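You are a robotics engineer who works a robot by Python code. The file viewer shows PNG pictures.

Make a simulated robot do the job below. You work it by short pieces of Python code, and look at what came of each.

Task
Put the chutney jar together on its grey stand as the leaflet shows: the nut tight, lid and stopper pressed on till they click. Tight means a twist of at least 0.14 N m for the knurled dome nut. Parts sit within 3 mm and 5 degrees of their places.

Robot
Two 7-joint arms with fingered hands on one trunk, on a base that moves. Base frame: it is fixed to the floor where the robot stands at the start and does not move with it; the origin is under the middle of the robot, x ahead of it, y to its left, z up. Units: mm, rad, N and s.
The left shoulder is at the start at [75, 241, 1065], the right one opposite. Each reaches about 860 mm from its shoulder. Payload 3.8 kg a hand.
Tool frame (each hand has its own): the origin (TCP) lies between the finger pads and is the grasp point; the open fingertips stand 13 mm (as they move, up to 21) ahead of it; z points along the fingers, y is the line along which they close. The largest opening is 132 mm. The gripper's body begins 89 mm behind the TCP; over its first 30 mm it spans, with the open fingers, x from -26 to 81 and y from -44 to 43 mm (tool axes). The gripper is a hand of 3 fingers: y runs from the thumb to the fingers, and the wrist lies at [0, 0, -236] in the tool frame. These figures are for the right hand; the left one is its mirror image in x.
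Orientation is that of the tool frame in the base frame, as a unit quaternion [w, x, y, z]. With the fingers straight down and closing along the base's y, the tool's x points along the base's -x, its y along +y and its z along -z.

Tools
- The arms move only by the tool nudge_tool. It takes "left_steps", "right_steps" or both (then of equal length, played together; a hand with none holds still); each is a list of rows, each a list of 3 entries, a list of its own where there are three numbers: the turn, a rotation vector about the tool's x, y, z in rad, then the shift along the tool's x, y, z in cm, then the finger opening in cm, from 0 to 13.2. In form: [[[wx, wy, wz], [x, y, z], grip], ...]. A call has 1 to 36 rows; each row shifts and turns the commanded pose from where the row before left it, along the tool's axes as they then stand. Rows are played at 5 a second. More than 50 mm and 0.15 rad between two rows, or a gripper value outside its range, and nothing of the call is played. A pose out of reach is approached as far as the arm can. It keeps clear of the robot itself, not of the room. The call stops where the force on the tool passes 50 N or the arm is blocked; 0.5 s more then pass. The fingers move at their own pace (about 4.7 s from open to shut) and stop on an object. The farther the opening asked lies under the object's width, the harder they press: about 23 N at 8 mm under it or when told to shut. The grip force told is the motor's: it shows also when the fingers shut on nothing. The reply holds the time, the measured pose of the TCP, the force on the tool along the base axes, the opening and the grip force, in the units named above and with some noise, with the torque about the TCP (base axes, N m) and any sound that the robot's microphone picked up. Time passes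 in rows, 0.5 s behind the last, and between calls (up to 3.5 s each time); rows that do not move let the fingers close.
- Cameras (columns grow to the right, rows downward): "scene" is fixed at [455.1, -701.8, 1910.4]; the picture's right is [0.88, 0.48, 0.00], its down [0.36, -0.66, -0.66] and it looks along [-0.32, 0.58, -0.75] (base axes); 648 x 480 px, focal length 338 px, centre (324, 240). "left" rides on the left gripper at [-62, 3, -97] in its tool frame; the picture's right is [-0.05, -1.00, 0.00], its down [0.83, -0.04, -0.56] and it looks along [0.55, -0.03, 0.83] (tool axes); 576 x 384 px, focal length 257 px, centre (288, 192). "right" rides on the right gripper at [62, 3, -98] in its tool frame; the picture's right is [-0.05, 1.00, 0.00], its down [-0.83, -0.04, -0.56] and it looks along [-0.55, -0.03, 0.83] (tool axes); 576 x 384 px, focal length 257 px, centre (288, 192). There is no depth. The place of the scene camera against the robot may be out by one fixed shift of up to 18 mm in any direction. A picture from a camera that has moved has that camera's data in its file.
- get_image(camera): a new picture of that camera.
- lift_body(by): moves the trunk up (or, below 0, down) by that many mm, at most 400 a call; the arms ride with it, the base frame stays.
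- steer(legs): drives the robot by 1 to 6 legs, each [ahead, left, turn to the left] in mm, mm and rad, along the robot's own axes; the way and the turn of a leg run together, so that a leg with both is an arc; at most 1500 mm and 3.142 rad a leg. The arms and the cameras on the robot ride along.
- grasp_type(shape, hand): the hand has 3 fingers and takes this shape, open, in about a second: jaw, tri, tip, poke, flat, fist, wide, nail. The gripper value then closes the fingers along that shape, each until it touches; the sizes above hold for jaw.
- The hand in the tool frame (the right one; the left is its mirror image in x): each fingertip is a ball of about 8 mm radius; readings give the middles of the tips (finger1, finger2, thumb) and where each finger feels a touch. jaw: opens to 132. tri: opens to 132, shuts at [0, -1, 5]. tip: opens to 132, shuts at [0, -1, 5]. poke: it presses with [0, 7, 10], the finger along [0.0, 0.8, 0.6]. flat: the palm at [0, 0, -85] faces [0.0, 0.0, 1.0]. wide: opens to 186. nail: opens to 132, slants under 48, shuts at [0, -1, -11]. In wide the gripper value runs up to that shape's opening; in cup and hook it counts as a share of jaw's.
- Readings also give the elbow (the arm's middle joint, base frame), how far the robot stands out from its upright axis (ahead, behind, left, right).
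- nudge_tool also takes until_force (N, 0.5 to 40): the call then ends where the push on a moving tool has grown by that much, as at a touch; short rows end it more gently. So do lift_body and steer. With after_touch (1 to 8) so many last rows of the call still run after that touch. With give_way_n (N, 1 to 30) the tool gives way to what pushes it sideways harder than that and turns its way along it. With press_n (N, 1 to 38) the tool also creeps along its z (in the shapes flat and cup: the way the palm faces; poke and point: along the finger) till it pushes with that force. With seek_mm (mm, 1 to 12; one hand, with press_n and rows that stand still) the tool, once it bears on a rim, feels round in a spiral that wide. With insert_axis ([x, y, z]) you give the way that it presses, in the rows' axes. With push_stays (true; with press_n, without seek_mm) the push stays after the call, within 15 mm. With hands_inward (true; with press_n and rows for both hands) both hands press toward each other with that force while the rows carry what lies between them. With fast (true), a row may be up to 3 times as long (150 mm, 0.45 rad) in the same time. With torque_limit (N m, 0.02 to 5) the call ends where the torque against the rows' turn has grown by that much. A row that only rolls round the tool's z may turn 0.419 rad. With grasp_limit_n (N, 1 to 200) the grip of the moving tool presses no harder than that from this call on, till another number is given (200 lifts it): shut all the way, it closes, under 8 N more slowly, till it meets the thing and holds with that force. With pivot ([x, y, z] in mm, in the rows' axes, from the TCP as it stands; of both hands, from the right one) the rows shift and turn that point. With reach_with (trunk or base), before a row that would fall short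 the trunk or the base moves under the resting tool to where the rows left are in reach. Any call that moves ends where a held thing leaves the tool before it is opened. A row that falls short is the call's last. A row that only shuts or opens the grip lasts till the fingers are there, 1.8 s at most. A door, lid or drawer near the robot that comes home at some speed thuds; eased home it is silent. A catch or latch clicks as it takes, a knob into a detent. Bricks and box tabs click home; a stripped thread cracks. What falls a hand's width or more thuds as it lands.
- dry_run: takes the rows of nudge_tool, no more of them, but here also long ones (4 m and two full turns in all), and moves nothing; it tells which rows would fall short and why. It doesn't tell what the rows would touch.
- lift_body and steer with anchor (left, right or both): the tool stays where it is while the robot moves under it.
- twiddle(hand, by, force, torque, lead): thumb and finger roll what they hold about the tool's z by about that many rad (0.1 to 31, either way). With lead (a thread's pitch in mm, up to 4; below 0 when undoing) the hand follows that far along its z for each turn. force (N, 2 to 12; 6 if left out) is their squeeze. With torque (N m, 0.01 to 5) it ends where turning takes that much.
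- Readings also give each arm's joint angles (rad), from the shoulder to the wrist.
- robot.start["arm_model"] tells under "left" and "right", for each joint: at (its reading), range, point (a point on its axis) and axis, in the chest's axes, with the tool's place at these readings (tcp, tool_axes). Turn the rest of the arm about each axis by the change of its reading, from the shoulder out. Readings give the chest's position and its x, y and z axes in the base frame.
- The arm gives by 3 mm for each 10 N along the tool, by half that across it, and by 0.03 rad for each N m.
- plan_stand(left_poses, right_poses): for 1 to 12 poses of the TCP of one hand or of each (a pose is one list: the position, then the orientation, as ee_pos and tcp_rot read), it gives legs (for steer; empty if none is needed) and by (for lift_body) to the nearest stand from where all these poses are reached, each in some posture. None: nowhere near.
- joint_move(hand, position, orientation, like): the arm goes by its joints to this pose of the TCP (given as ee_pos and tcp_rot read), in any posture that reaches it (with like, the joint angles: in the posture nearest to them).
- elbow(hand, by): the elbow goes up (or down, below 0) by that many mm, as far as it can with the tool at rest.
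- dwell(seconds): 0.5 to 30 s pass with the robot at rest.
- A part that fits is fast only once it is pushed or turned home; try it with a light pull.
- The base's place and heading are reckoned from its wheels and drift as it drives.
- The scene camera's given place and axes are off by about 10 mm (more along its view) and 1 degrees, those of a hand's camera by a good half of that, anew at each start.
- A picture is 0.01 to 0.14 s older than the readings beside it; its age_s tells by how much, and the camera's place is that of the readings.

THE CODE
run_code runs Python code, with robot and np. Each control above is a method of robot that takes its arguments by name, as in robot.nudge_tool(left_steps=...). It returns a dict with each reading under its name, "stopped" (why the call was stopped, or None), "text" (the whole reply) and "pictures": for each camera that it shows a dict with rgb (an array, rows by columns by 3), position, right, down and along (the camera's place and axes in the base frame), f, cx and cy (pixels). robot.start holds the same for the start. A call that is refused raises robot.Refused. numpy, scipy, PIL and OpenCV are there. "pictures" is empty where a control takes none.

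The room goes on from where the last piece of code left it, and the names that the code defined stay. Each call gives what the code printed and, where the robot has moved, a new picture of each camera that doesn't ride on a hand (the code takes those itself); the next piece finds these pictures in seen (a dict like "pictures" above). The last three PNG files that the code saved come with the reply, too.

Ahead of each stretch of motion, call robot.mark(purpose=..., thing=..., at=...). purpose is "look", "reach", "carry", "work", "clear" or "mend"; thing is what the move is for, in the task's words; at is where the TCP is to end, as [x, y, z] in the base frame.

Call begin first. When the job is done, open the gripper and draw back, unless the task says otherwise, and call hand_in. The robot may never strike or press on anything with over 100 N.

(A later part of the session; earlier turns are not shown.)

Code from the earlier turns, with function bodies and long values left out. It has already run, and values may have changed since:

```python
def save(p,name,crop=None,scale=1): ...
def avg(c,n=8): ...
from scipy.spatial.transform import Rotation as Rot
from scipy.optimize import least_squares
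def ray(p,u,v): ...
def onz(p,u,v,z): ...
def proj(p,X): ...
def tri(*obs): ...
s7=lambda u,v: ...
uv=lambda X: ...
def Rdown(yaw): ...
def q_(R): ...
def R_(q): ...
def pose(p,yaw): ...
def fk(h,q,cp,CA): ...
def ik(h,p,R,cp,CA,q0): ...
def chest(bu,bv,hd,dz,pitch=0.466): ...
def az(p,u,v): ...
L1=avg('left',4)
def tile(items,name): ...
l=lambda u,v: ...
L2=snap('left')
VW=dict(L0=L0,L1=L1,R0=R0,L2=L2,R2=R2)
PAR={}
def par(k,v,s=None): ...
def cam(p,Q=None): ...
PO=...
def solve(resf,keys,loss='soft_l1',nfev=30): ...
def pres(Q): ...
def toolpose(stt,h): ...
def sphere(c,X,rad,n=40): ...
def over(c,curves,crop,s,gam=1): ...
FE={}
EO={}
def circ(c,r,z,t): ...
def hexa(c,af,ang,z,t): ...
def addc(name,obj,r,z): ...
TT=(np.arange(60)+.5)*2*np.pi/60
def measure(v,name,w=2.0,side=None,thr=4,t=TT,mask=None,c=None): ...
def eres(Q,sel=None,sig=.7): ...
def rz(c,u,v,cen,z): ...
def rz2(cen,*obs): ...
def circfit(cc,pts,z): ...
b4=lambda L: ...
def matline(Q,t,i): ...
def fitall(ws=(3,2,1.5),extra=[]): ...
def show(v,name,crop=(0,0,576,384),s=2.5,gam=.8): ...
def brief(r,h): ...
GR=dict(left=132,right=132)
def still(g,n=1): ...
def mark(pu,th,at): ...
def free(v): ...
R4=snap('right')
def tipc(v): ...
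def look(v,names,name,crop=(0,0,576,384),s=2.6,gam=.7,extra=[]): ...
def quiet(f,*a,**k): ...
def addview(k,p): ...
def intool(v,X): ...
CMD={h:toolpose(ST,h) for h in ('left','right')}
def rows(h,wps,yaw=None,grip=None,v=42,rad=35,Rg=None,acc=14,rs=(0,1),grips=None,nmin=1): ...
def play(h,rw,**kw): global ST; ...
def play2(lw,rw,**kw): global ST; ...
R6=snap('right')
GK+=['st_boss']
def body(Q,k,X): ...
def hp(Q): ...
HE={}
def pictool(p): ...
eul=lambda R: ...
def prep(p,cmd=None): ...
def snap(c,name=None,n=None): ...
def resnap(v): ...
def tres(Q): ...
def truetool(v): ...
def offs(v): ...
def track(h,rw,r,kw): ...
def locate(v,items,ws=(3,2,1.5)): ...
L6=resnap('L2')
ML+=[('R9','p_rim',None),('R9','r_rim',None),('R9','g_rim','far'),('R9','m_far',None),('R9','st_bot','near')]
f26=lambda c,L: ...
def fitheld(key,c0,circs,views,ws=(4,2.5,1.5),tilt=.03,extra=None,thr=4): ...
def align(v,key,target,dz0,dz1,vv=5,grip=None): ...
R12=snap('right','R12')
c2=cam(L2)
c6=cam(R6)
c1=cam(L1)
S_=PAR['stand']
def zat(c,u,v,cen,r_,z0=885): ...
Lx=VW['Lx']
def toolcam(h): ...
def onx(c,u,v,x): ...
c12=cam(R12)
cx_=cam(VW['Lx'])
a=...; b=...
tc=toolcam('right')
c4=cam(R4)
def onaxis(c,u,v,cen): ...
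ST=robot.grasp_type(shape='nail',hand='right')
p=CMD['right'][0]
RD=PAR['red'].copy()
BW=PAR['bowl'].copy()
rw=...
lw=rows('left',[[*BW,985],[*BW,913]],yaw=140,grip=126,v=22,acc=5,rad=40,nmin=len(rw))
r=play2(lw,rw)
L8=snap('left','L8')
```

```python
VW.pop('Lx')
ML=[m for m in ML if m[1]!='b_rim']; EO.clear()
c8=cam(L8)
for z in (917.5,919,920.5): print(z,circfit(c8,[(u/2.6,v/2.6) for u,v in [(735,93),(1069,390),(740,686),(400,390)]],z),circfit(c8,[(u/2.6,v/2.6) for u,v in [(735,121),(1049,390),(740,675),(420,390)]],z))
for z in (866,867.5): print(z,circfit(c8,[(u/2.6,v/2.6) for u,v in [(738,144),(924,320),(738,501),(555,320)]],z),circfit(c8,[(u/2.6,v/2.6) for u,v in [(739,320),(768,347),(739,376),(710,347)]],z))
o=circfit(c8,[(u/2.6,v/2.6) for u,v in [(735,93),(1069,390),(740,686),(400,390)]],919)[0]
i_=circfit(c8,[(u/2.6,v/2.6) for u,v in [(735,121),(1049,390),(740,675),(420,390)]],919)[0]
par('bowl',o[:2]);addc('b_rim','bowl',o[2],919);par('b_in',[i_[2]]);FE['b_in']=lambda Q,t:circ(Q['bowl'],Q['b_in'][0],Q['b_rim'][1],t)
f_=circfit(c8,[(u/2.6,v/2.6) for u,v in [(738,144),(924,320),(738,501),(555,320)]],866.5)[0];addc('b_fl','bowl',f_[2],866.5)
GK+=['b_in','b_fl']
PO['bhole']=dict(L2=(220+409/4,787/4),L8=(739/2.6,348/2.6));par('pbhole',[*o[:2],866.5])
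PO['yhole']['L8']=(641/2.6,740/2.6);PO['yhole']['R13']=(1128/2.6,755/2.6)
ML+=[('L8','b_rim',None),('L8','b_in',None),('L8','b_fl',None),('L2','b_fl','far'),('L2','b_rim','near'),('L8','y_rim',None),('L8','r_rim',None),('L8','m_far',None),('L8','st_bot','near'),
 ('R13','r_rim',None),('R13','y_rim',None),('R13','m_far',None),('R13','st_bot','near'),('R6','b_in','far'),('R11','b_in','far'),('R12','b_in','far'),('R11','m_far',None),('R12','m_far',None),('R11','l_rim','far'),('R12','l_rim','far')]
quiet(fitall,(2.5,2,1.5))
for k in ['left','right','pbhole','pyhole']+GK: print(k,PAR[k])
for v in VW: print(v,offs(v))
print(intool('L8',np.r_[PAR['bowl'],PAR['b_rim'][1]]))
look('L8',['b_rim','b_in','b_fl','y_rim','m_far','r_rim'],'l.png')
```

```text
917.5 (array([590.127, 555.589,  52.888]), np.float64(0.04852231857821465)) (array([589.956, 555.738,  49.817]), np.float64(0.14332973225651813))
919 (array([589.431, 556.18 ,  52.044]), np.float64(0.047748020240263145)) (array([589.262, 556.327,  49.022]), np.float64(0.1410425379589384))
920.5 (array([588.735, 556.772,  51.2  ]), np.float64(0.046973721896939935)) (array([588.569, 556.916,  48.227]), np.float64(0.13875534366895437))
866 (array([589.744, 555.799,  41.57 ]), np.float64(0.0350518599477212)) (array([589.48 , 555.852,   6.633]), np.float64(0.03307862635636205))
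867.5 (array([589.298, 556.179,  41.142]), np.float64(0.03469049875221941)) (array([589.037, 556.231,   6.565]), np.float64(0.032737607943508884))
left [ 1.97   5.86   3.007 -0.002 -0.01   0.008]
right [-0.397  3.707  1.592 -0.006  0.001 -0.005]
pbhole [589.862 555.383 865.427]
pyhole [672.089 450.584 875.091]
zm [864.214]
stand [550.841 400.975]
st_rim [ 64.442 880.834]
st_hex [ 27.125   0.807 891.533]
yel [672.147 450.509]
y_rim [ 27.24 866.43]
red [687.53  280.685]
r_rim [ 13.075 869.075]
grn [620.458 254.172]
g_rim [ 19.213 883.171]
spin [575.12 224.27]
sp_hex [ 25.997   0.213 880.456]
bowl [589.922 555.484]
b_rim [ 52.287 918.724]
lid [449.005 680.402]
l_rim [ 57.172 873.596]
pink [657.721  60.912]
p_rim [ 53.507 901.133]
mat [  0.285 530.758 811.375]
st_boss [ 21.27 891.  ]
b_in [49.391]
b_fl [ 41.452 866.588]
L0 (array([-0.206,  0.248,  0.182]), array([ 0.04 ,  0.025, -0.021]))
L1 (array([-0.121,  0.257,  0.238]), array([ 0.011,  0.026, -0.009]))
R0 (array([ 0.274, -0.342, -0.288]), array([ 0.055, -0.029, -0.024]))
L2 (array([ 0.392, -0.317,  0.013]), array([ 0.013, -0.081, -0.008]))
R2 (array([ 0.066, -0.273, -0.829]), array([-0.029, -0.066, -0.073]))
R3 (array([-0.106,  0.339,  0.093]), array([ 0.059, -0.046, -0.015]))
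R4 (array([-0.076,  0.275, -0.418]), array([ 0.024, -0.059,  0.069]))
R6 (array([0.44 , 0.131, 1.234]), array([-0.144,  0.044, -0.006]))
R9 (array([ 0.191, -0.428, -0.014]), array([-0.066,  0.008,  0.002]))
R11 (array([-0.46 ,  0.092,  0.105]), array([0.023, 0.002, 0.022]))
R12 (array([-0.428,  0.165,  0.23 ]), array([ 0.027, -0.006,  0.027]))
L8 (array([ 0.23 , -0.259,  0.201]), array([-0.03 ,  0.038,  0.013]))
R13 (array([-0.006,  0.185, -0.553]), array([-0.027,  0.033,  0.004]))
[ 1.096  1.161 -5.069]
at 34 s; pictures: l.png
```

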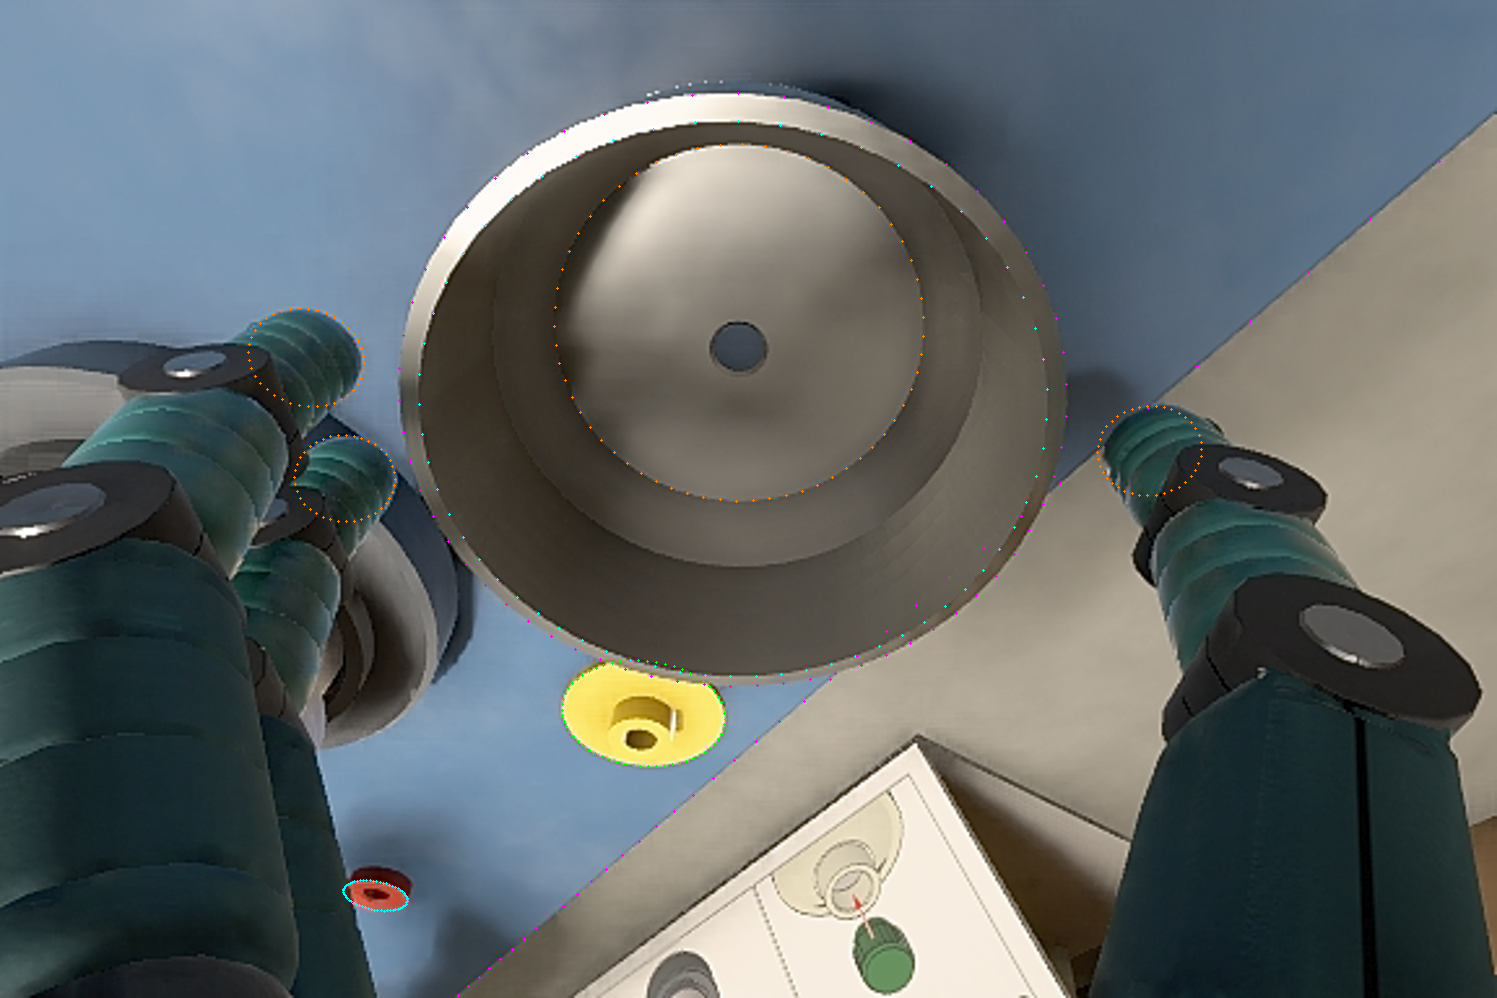

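```python
CMD['left']=truetool('L8')
r=play('left',[[[0,0,0],[.11,.15,0],9.0]]+still(90,2),grasp_limit_n=12)
assert 95<r['left_width']<108 and r['left_grasp_force']>6
SC=PAR['stand'].copy();p,R=CMD['left'];c=np.r_[SC,0]-R.apply([0,-1,0])
mark('carry','steel bowl',[*SC,960])
r=play('left',rows('left',[[p[0],p[1],1012],[c[0],c[1],1012],[c[0],c[1],1001]],yaw=140,v=34,acc=9,rad=45))
L9=snap('left','L9')
locate('L9',[('y_rim',None),('m_far',None),('r_rim',None),('g_rim','far'),('st_rim',None),('l_rim',None)])
t,R=truetool('L9')
BC=[(52.3,54.5),(49.4,54.5),(41.45,2.4),(6.6,2.0)]
ns=fitheld('hb',t+R.apply([0,-1,49.5]),BC,[('L9',i,None) for i in range(4)])
look('L9',ns+['y_rim','m_far','r_rim','st_rim'],'l.png',extra=[circ(SC,3,944,TT)])
```

```text
t 35.1 left [589.6 555.6 913.1] yaw/tilt [140.12   0.04  -0.11] F [0.1, -0.5, 1.5] T [0.02, -0.05, -0.01] w 99.1 gf 12.0 tips [[-12.3, 56.5, 4.4], [12.3, 55.9, 4.6], [0.2, -60.6, 4.8]] stopped: None
    {'left_mean force': [-0.27, -0.71, 0.51], 'left_touch': [[-10.5, 49.9, 4.5], [11.2, 50.0, 5.0], [-0.1, -53.1, 1.5]], 'right_mean force': [-0.01, -0.13, -0.19], "left joints allow a turn about the tool's z of": [4.014, -1.92]}
t 37.7 left [548.8 400.4 998.6] yaw/tilt [140.01  -0.04   0.11] F [-0.5, -0.1, -2.2] T [-0.03, -0.02, 0.0] w 96.2 gf 11.8 tips [[-12.2, 55.1, 6.5], [12.3, 55.0, 6.0], [0.2, -60.9, 5.8]] stopped: None
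    {'left_touch': [[-11.2, 49.1, 4.6], [10.8, 49.2, 5.9], [-0.4, -53.3, 2.4]], "left joints allow a turn about the tool's z of": [4.538, -1.571]}
L9 tool [548.752 400.358 999.472] [140.    -0.01   0.02] off (array([-0.373,  0.089, -0.019]), array([-0.043,  0.006, -0.051])) sd [0.382 0.41  0.179] {'y_rim': 14, 'm_far': 26, 'r_rim': 6, 'g_rim': 20, 'st_rim': 23, 'l_rim': 0}
hb [549.978 402.509 950.037] [0.647 0.743] sd [0.059 0.053 0.073] {'L9hb0': (51, 0.18), 'L9hb1': (60, 0.09), 'L9hb2': (60, 0.1), 'L9hb3': (40, 0.29)}
at 38 s; pictures: scene, l.png
```

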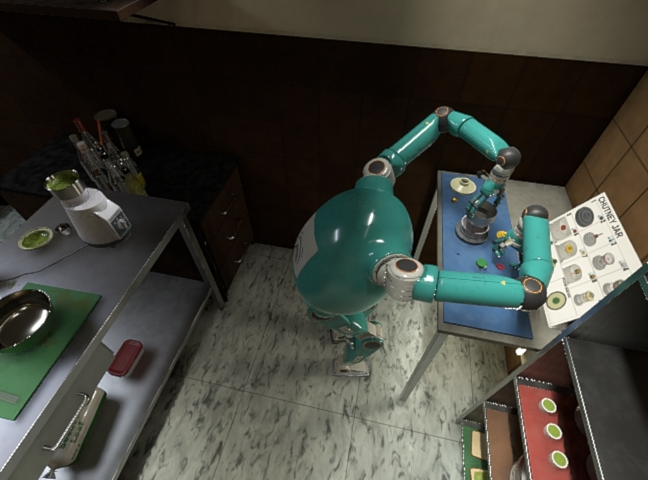

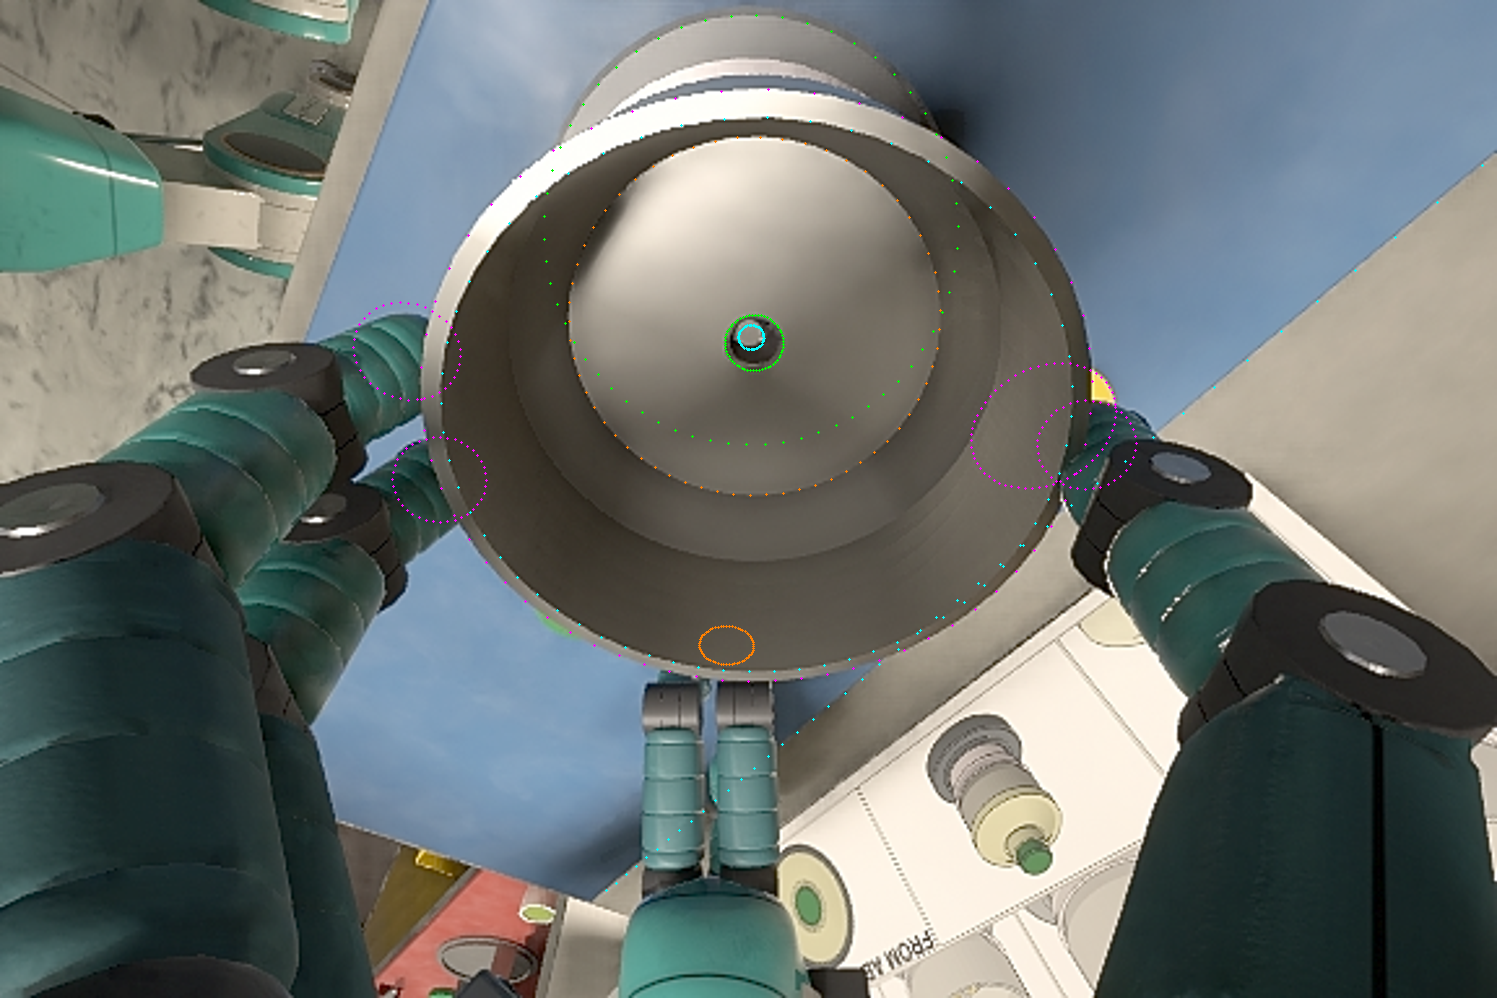

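```python
tp=onz(cam(L9),749/2.6,334/2.6,944);print(tp)
r=play('left',align('L9','hb',(tp[:2]+PAR['stand'])/2,4,43),until_force=5)
L10=snap('left','L10')
locate('L10',[('m_far',None),('st_rim','near')])
t,R=truetool('L10')
ns=fitheld('hb',t+R.apply([0,-2.4,49]),BC,[('L10',i,None) for i in range(3)])
look('L10',ns+['y_rim','m_far','r_rim','st_rim'],'l.png',extra=[circ(SC,3,944,TT)])
```

```text
[549.762 401.088 944.   ]
shift [-0.318 -0.919  0.   ]
t 40.5 left [548.8 400.3 960.7] yaw/tilt [140.01  -0.79  -0.17] F [0.3, 0.5, -0.2] T [-0.04, 0.05, 0.0] w 96.0 gf 11.8 tips [[-12.2, 55.1, 6.5], [12.3, 55.0, 6.0], [0.2, -60.9, 5.8]] stopped: stopped in row 10 (left hand): the force on the tool changed by as much as was asked; the commanded pose now lies on the row's line, as far along as the tool got
    {'left_touch': [[-11.2, 49.2, 5.2], [11.1, 49.1, 5.6], [-0.7, -54.4, 1.8]], "left joints allow a turn about the tool's z of": [4.538, -1.571], 'stopped in row 10 (left hand)': "the force on the tool changed by as much as was asked; the commanded pose now lies on the row's line, as far along as the tool got"}
L10 tool [548.617 400.298 961.517] [140.05  -0.81  -0.32] off (array([0.279, 0.084, 0.255]), array([ 0.015, -0.04 , -0.003])) sd [0.641 0.584 0.676] {'m_far': 26, 'st_rim': 0}
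hb [550.748 402.144 912.289] [ 0.123 -0.203] sd [0.065 0.06  0.073] {'L10hb0': (51, 0.18), 'L10hb1': (57, 0.1), 'L10hb2': (60, 0.09)}
at 40 s; pictures: scene, l.png
```

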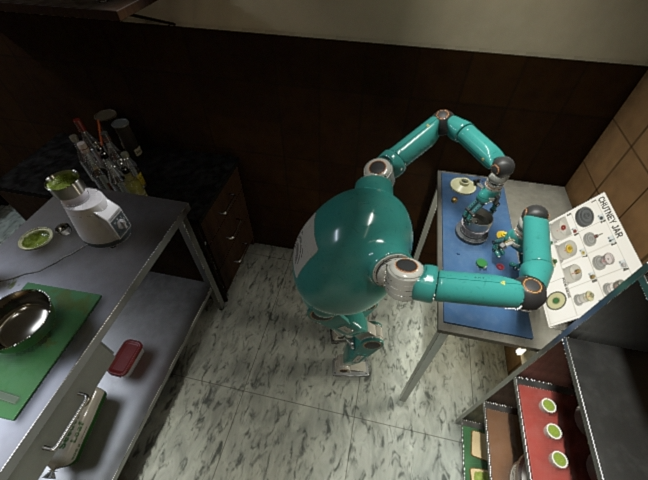

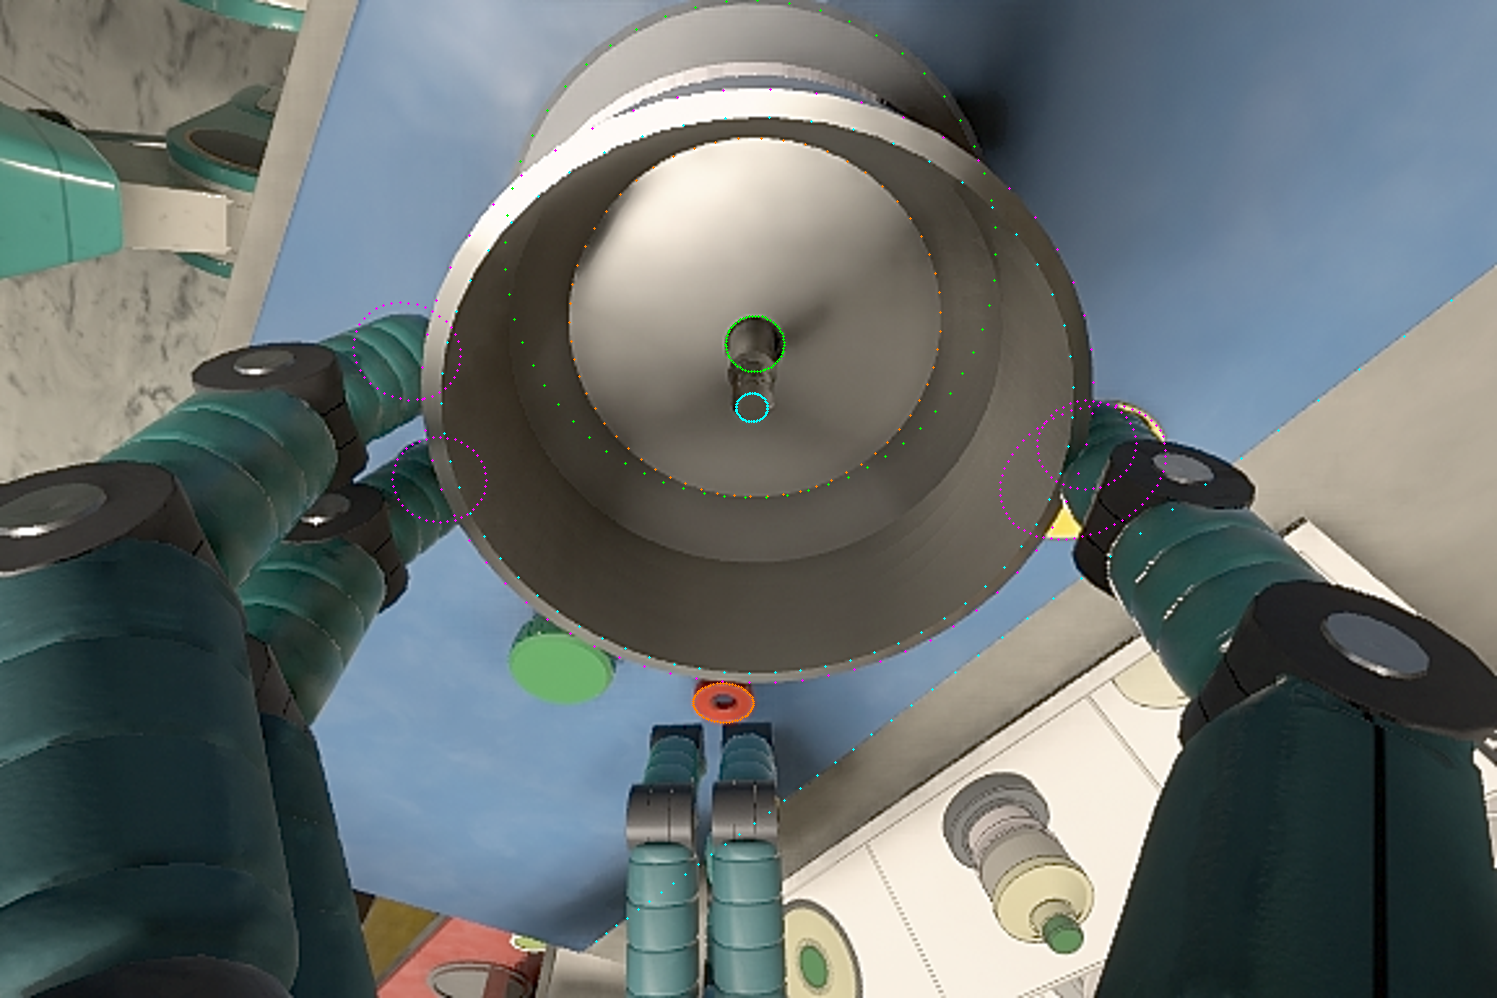

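```python
CMD['left']=truetool('L10');CMD['right']=truetool('R13')
mark('clear','steel bowl',[525,585,1040])
r=play('left',still(120))
assert r['left_width']>112
ST=robot.grasp_type(shape='tip',hand='right'); brief(ST,'right'); GR['right']=132
p=CMD['left'][0];RD=PAR['red'].copy()
lw=rows('left',[[p[0],p[1],1025],[525,585,1040]],yaw=120,v=26,acc=8,rad=35,rs=(.2,1),grips=lambda f:120 if f<.2 else 60)
Rw=Rdown(np.radians(55))*Rot.from_rotvec([-.028,0,0]);print(Rw.apply([0,-20,4]),Rw.apply([0,20,5.2]))
tg=np.r_[RD,868]-Rw.apply([0,.5,14])
rw=rows('right',[tg],Rg=Rw,grip=36,v=3,acc=1,nmin=len(lw));print(len(lw),len(rw),tg)
mark('reach','red washer',tg)
r=play2(lw,rw)
L11=snap('left','L11');R14=snap('right','R14')
locate('L11',[('m_far',None),('st_bot','near'),('y_rim',None),('l_rim',None),('g_rim','far')])
locate('R14',[('m_far',None),('r_rim',None),('st_bot','near'),('y_rim',None)])
ns=fitheld('hb',np.r_[PAR['stand'],910.5],BC,[('L11',0,None),('L11',2,'far')])
look('L11',ns+['y_rim','m_far','r_rim','st_rim'],'l.png',extra=[circ(SC,3,944,TT)])
look('R14',['y_rim','m_far','r_rim','st_rim'],'r.png')
print(intool('R14',np.r_[RD,PAR['r_rim'][1]]))
```

```text
t 42.0 left [548.8 400.2 960.5] yaw/tilt [140.01  -0.79  -0.17] F [-0.3, -0.2, 0.5] T [0.0, -0.02, 0.02] w 119.0 gf 0.0 tips [[-11.7, 67.8, 4.8], [12.6, 68.0, 5.3], [-0.1, -69.0, 3.7]] stopped: None
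    {'left_mean force': [0.04, 0.3, -0.1], 'right_mean force': [0.05, -0.02, 0.11], "left joints allow a turn about the tool's z of": [4.538, -1.571]}
t 42.9 right [689.4 281.6 903.7] yaw/tilt [55.03  0.05  0.1 ] F [-0.4, -0.6, -0.1] T [0.0, -0.03, -0.01] w 130.5 gf 0.1 tips [[12.4, 70.3, 5.8], [-12.7, 70.1, 5.9], [0.0, -73.3, 4.9]] stopped: None
[ 16.285 -11.403  -4.558] [-16.496  11.551  -4.638]
13 13 [688.26  280.174 881.981]
t 46.0 left [ 524.5  583.9 1040.6] yaw/tilt [119.9   -0.18  -0.37] F [0.1, -0.1, -0.9] T [0.0, 0.03, 0.01] w 60.1 gf 0.1 tips [[-11.2, 38.3, 4.7], [11.6, 37.6, 5.0], [0.1, -38.8, 3.8]] stopped: None
    {"left joints allow a turn about the tool's z of": [3.665, -2.443], "right joints allow a turn about the tool's z of": [3.84, -2.094]}
t 46.0 right [688.5 280.8 882. ] yaw/tilt [55.17  1.35  1.1 ] F [-0.1, 0.2, 1.0] T [0.01, -0.02, -0.02] w 36.1 gf 0.0 tips [[12.1, 25.8, 4.9], [-12.1, 25.6, 5.6], [0.3, -26.4, 4.0]] stopped: None
    {"left joints allow a turn about the tool's z of": [3.665, -2.443], "right joints allow a turn about the tool's z of": [3.84, -2.094]}
L11 tool [ 525.017  584.56  1039.855] [120.01  -0.04  -0.37] off (array([ 0.316, -0.169, -0.328]), array([-0.049,  0.01 ,  0.067])) sd [0.471 0.439 0.326] {'m_far': 42, 'st_bot': 13, 'y_rim': 60, 'l_rim': 4, 'g_rim': 17}
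R14 tool [688.419 281.225 882.349] [55.12  1.23  1.05] off (array([0.282, 0.293, 0.138]), array([-0.019, -0.094,  0.009])) sd [0.189 0.176 0.201] {'m_far': 19, 'r_rim': 60, 'st_bot': 6, 'y_rim': 14}
hb [553.106 394.557 905.813] [-0.378  0.657] sd [0.254 0.799 0.574] {'L11hb0': (52, 0.25), 'L11hb2': (24, 0.2)}
[ 0.988  0.047 13.277]
at 46 s; pictures: scene, l.png, r.png
```

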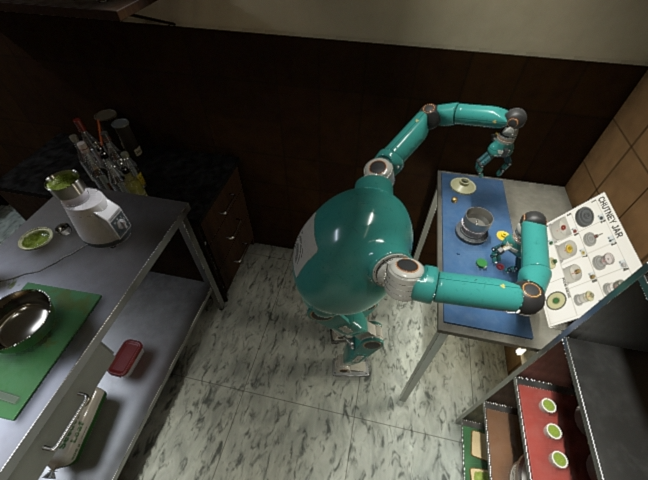

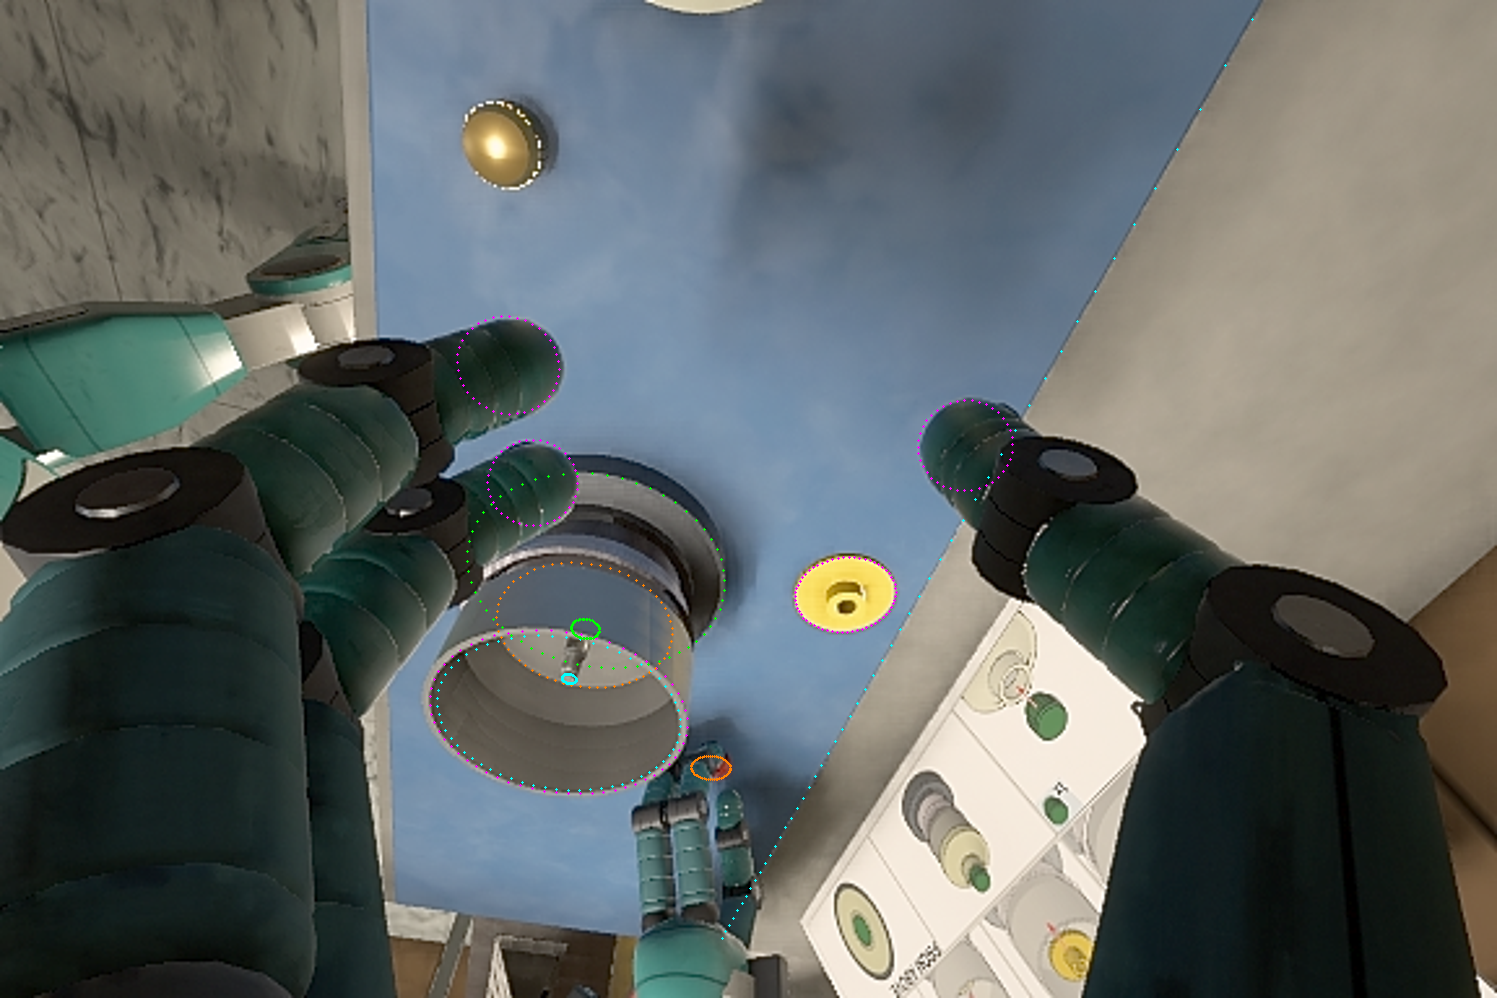

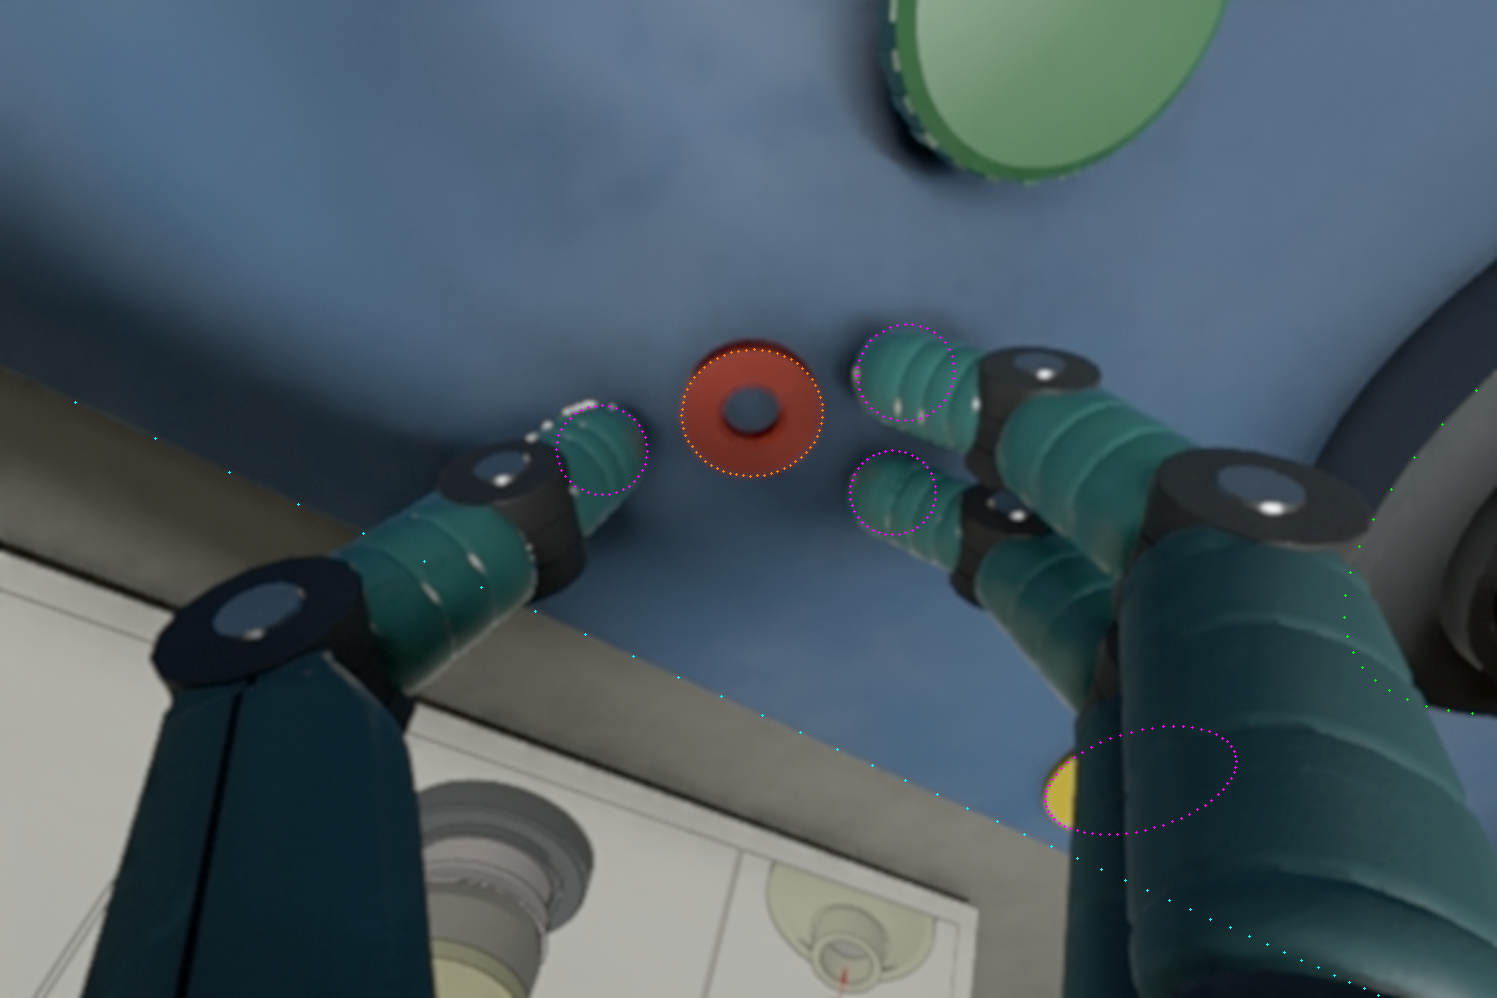

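```python
CMD['right']=truetool('R14')
mark('reach','red washer',[*RD,877])
r=play('right',[[[0,0,0],[.1,-.03,.2],3.6],[[0,0,0],[0,0,.15],3.6]]+still(36,3),press_n=3)
assert r['right_contact_force'][2]>1.2
r=play('right',still(10,2),grasp_limit_n=5,press_n=3)
R15=snap('right','R15')
look('R15',['r_rim'],'r.png',(200,100,380,240),7,.6)
```

```text
t 47.2 right [689.  279.3 877. ] yaw/tilt [55.17  1.15  1.21] F [-0.6, -0.3, 3.7] T [-0.1, -0.09, -0.03] w 36.1 gf 0.1 tips [[12.1, 25.8, 4.9], [-12.1, 25.6, 5.6], [0.3, -26.4, 4.0]] stopped: None
    {'left_mean force': [-0.13, 0.05, 0.4], 'right_mean force': [0.19, -0.55, 3.14], 'right_touch': [None, None, [1.6, -29.8, 13.5]], "right joints allow a turn about the tool's z of": [3.84, -2.094]}
t 48.4 right [689.  279.1 877. ] yaw/tilt [55.17  1.25  1.16] F [1.2, -3.4, 5.0] T [-0.07, 0.0, 0.04] w 16.3 gf 5.1 tips [[12.1, 13.1, 4.2], [-12.0, 14.7, 5.6], [0.5, -16.2, 4.5]] stopped: None
    {'left_mean force': [-0.11, -0.07, 0.21], 'right_mean force': [0.81, -0.91, 2.02], 'right_touch': [[7.8, 10.1, 10.2], [-10.0, 10.1, 8.2], [1.0, -12.4, 9.3]], "right joints allow a turn about the tool's z of": [3.84, -2.094]}
at 48 s; pictures: scene, r.png
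```

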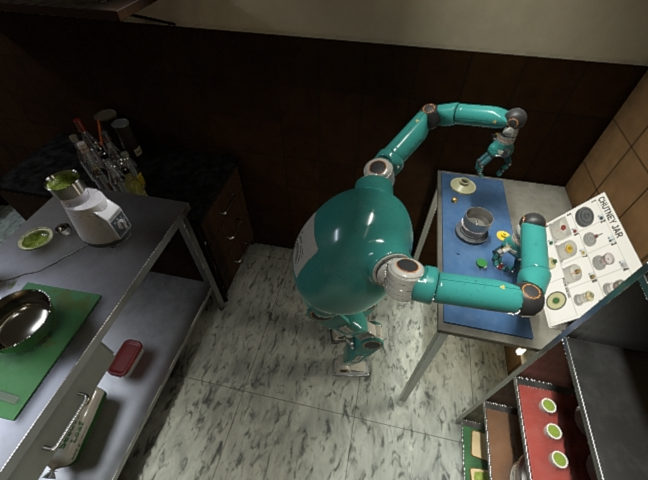

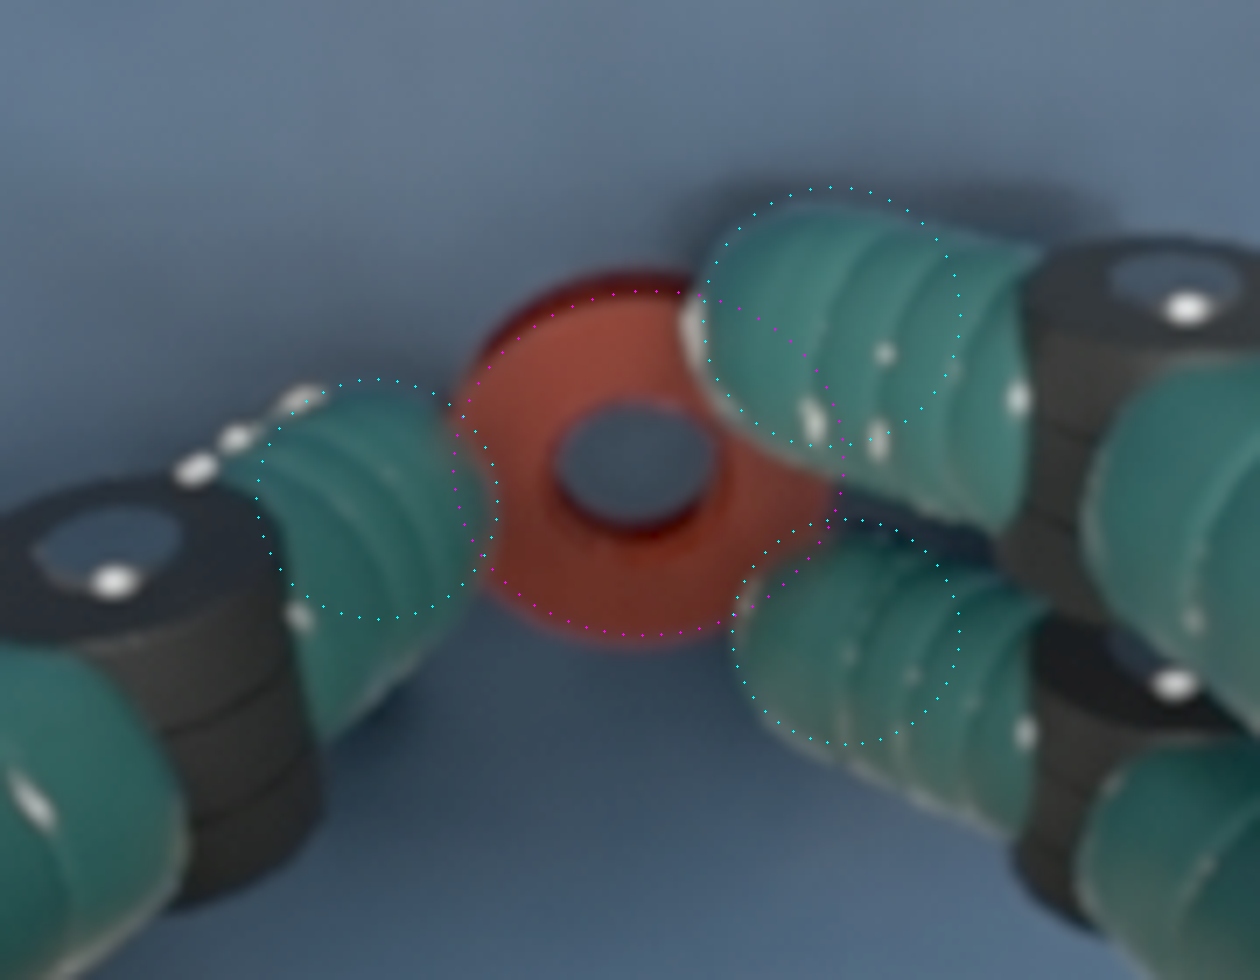

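```python
locate('R15',[('m_far',None),('st_bot','near'),('g_rim','far')])
CMD['right']=truetool('R15');p=CMD['right'][0]
mark('carry','red washer',[*SC,938])
r=play('right',rows('right',[p+[0,0,14]],v=5,acc=3))
R16=snap('right','R16')
look('R16',['r_rim'],'r.png',(200,100,380,240),7,.6)
```

```text
R15 tool [688.516 279.02  877.523] [55.04  1.24  1.1 ] off (array([-0.307, -0.354,  0.39 ]), array([-0.061, -0.025, -0.103])) sd [0.237 0.216 0.184] {'m_far': 16, 'st_bot': 9, 'g_rim': 17}
t 49.6 right [686.8 278.4 888.3] yaw/tilt [55.01  1.35  1.11] F [-0.8, 0.3, -0.3] T [0.0, -0.01, -0.02] w 11.5 gf 0.0 tips [[12.3, 10.6, 5.0], [-12.9, 12.9, 3.8], [0.3, -12.9, 2.9]] stopped: stopped in row 5 (right hand): the held thing left the tool; the commanded pose is now the measured one
    {"right joints allow a turn about the tool's z of": [3.84, -2.094], 'stopped in row 5 (right hand)': 'the held thing left the tool; the commanded pose is now the measured one'}
at 50 s; pictures: scene, r.png
```

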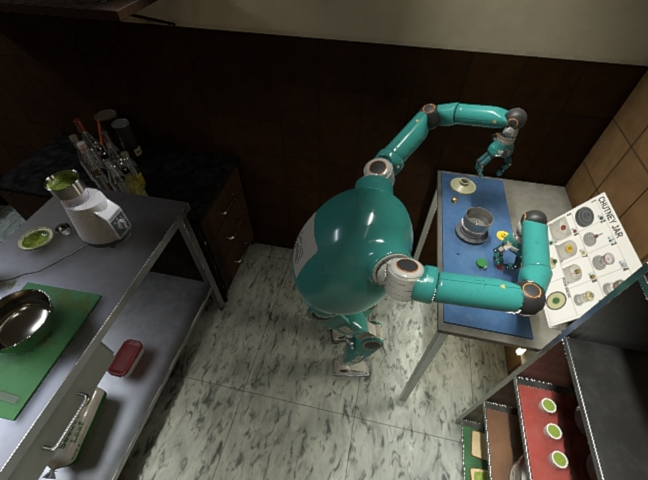

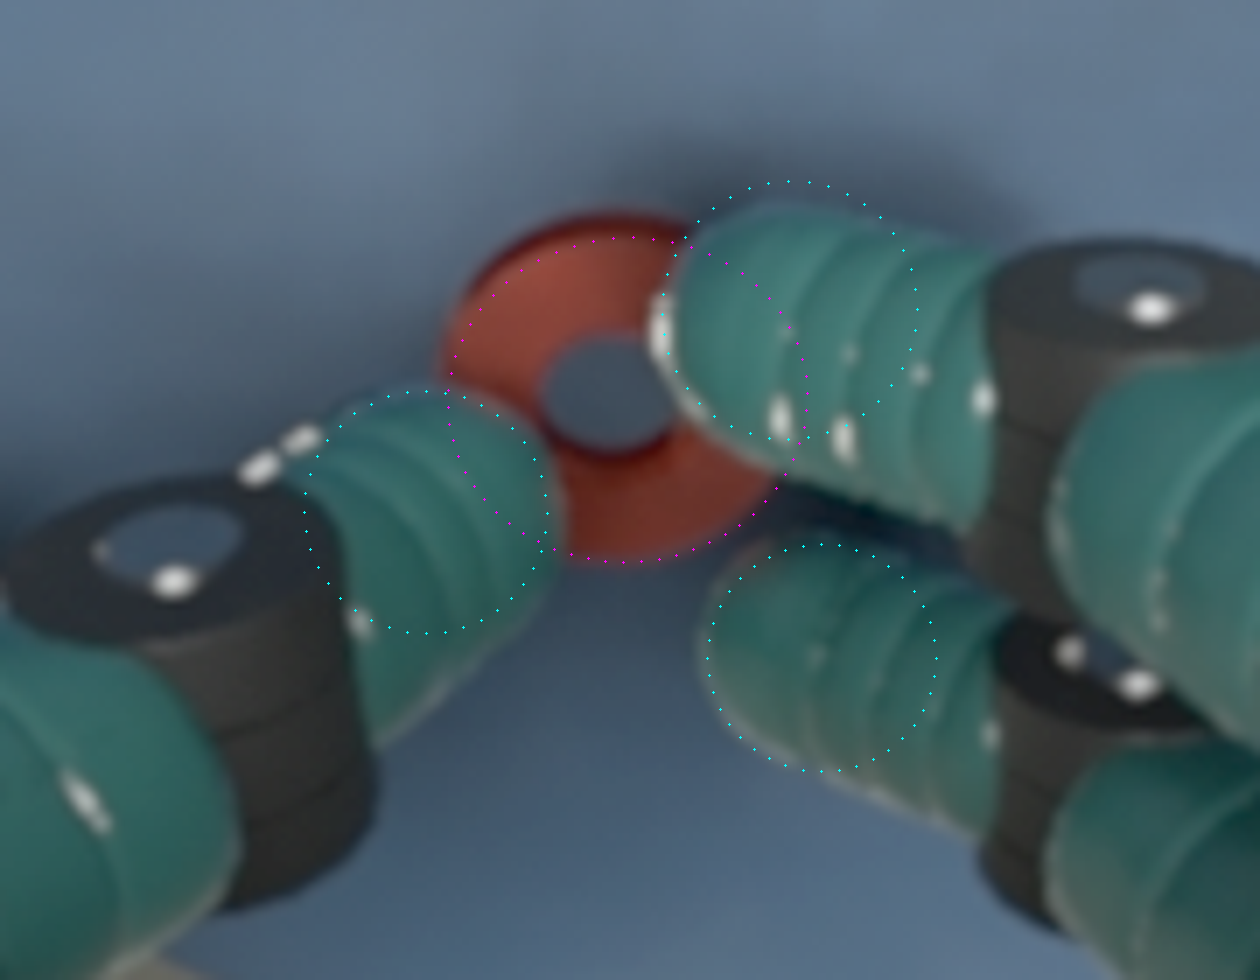

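```python
locate('R16',[('m_far',None),('st_bot','near'),('g_rim','far')])
WC=[(13.07,4.85),(5.4,4.85)]
fitheld('hw',np.r_[RD,864.2],WC,[('R16',0,None)],tilt=1e-4,extra=lambda Q:[(Q['hw'][2]-864.2)*10])
W2=PAR['hw'][:2].copy()
CMD['right']=truetool('R16')
mark('mend','red washer',[*W2,862])
ST=robot.grasp_type(shape='nail',hand='right'); brief(ST,'right'); GR['right']=132
Rw=Rdown(np.radians(55))*Rot.from_rotvec([-.006,0,0])
tg=np.r_[W2,864.2]-Rw.apply([0,-.5,2])
p=CMD['right'][0]
r=play('right',still(37,2),grasp_limit_n=200)
assert r['right_fingertips'][2][2]<-9
r=play('right',rows('right',[tg],Rg=Rw,grip=37,v=8,acc=4),until_force=4)
R17=snap('right','R17')
locate('R17',[('m_far',None),('st_bot','near'),('g_rim','far'),('hw0',None)])
print(intool('R17',PAR['hw'][:3]))
look('R17',['hw0','m_far','g_rim'],'r.png')
```

```text
R16 tool [687.343 279.118 889.244] [55.07  1.37  1.1 ] off (array([0.008, 0.037, 0.263]), array([-0.034,  0.013,  0.032])) sd [0.229 0.236 0.185] {'m_far': 20, 'st_bot': 9, 'g_rim': 18}
hw [688.389 280.143 864.235] [ 0. -0.] sd [0.188 0.1   0.101] {'R16hw0': (26, 0.37)}
t 50.5 right [686.9 278.4 888.5] yaw/tilt [55.01  1.25  1.16] F [0.9, -0.6, 0.3] T [0.01, 0.02, 0.0] w 131.2 gf 0.1 tips [[12.6, 70.3, 7.1], [-11.7, 70.2, 5.9], [0.3, -71.6, 6.4]] stopped: None
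t 53.2 right [686.8 278.4 888.4] yaw/tilt [55.17  1.3   1.26] F [0.9, 1.2, 0.5] T [-0.01, -0.03, 0.02] w 37.6 gf 0.0 tips [[11.5, 26.3, -10.7], [-11.7, 25.6, -10.4], [-0.5, -28.2, -11.4]] stopped: None
    {'left_mean force': [-0.07, -0.12, -0.14], 'right_mean force': [0.08, -0.05, 0.1], "right joints allow a turn about the tool's z of": [3.84, -2.094]}
t 54.7 right [687.8 280.9 866.2] yaw/tilt [55.13  0.26  0.25] F [0.2, -0.4, 0.4] T [0.02, 0.03, 0.07] w 37.6 gf 0.1 tips [[11.5, 26.3, -10.7], [-11.7, 25.6, -10.4], [-0.5, -28.2, -11.4]] stopped: None
    {"right joints allow a turn about the tool's z of": [3.84, -2.094]}
R17 tool [687.884 280.289 866.977] [55.01  0.3   0.19] off (array([-0.16 , -0.388,  0.678]), array([-0.026, -0.017, -0.097])) sd [0.159 0.128 0.134] {'m_far': 20, 'st_bot': 3, 'g_rim': 16, 'hw0': 60}
[-0.17  -0.514  2.739]
at 55 s; pictures: scene, r.png
```

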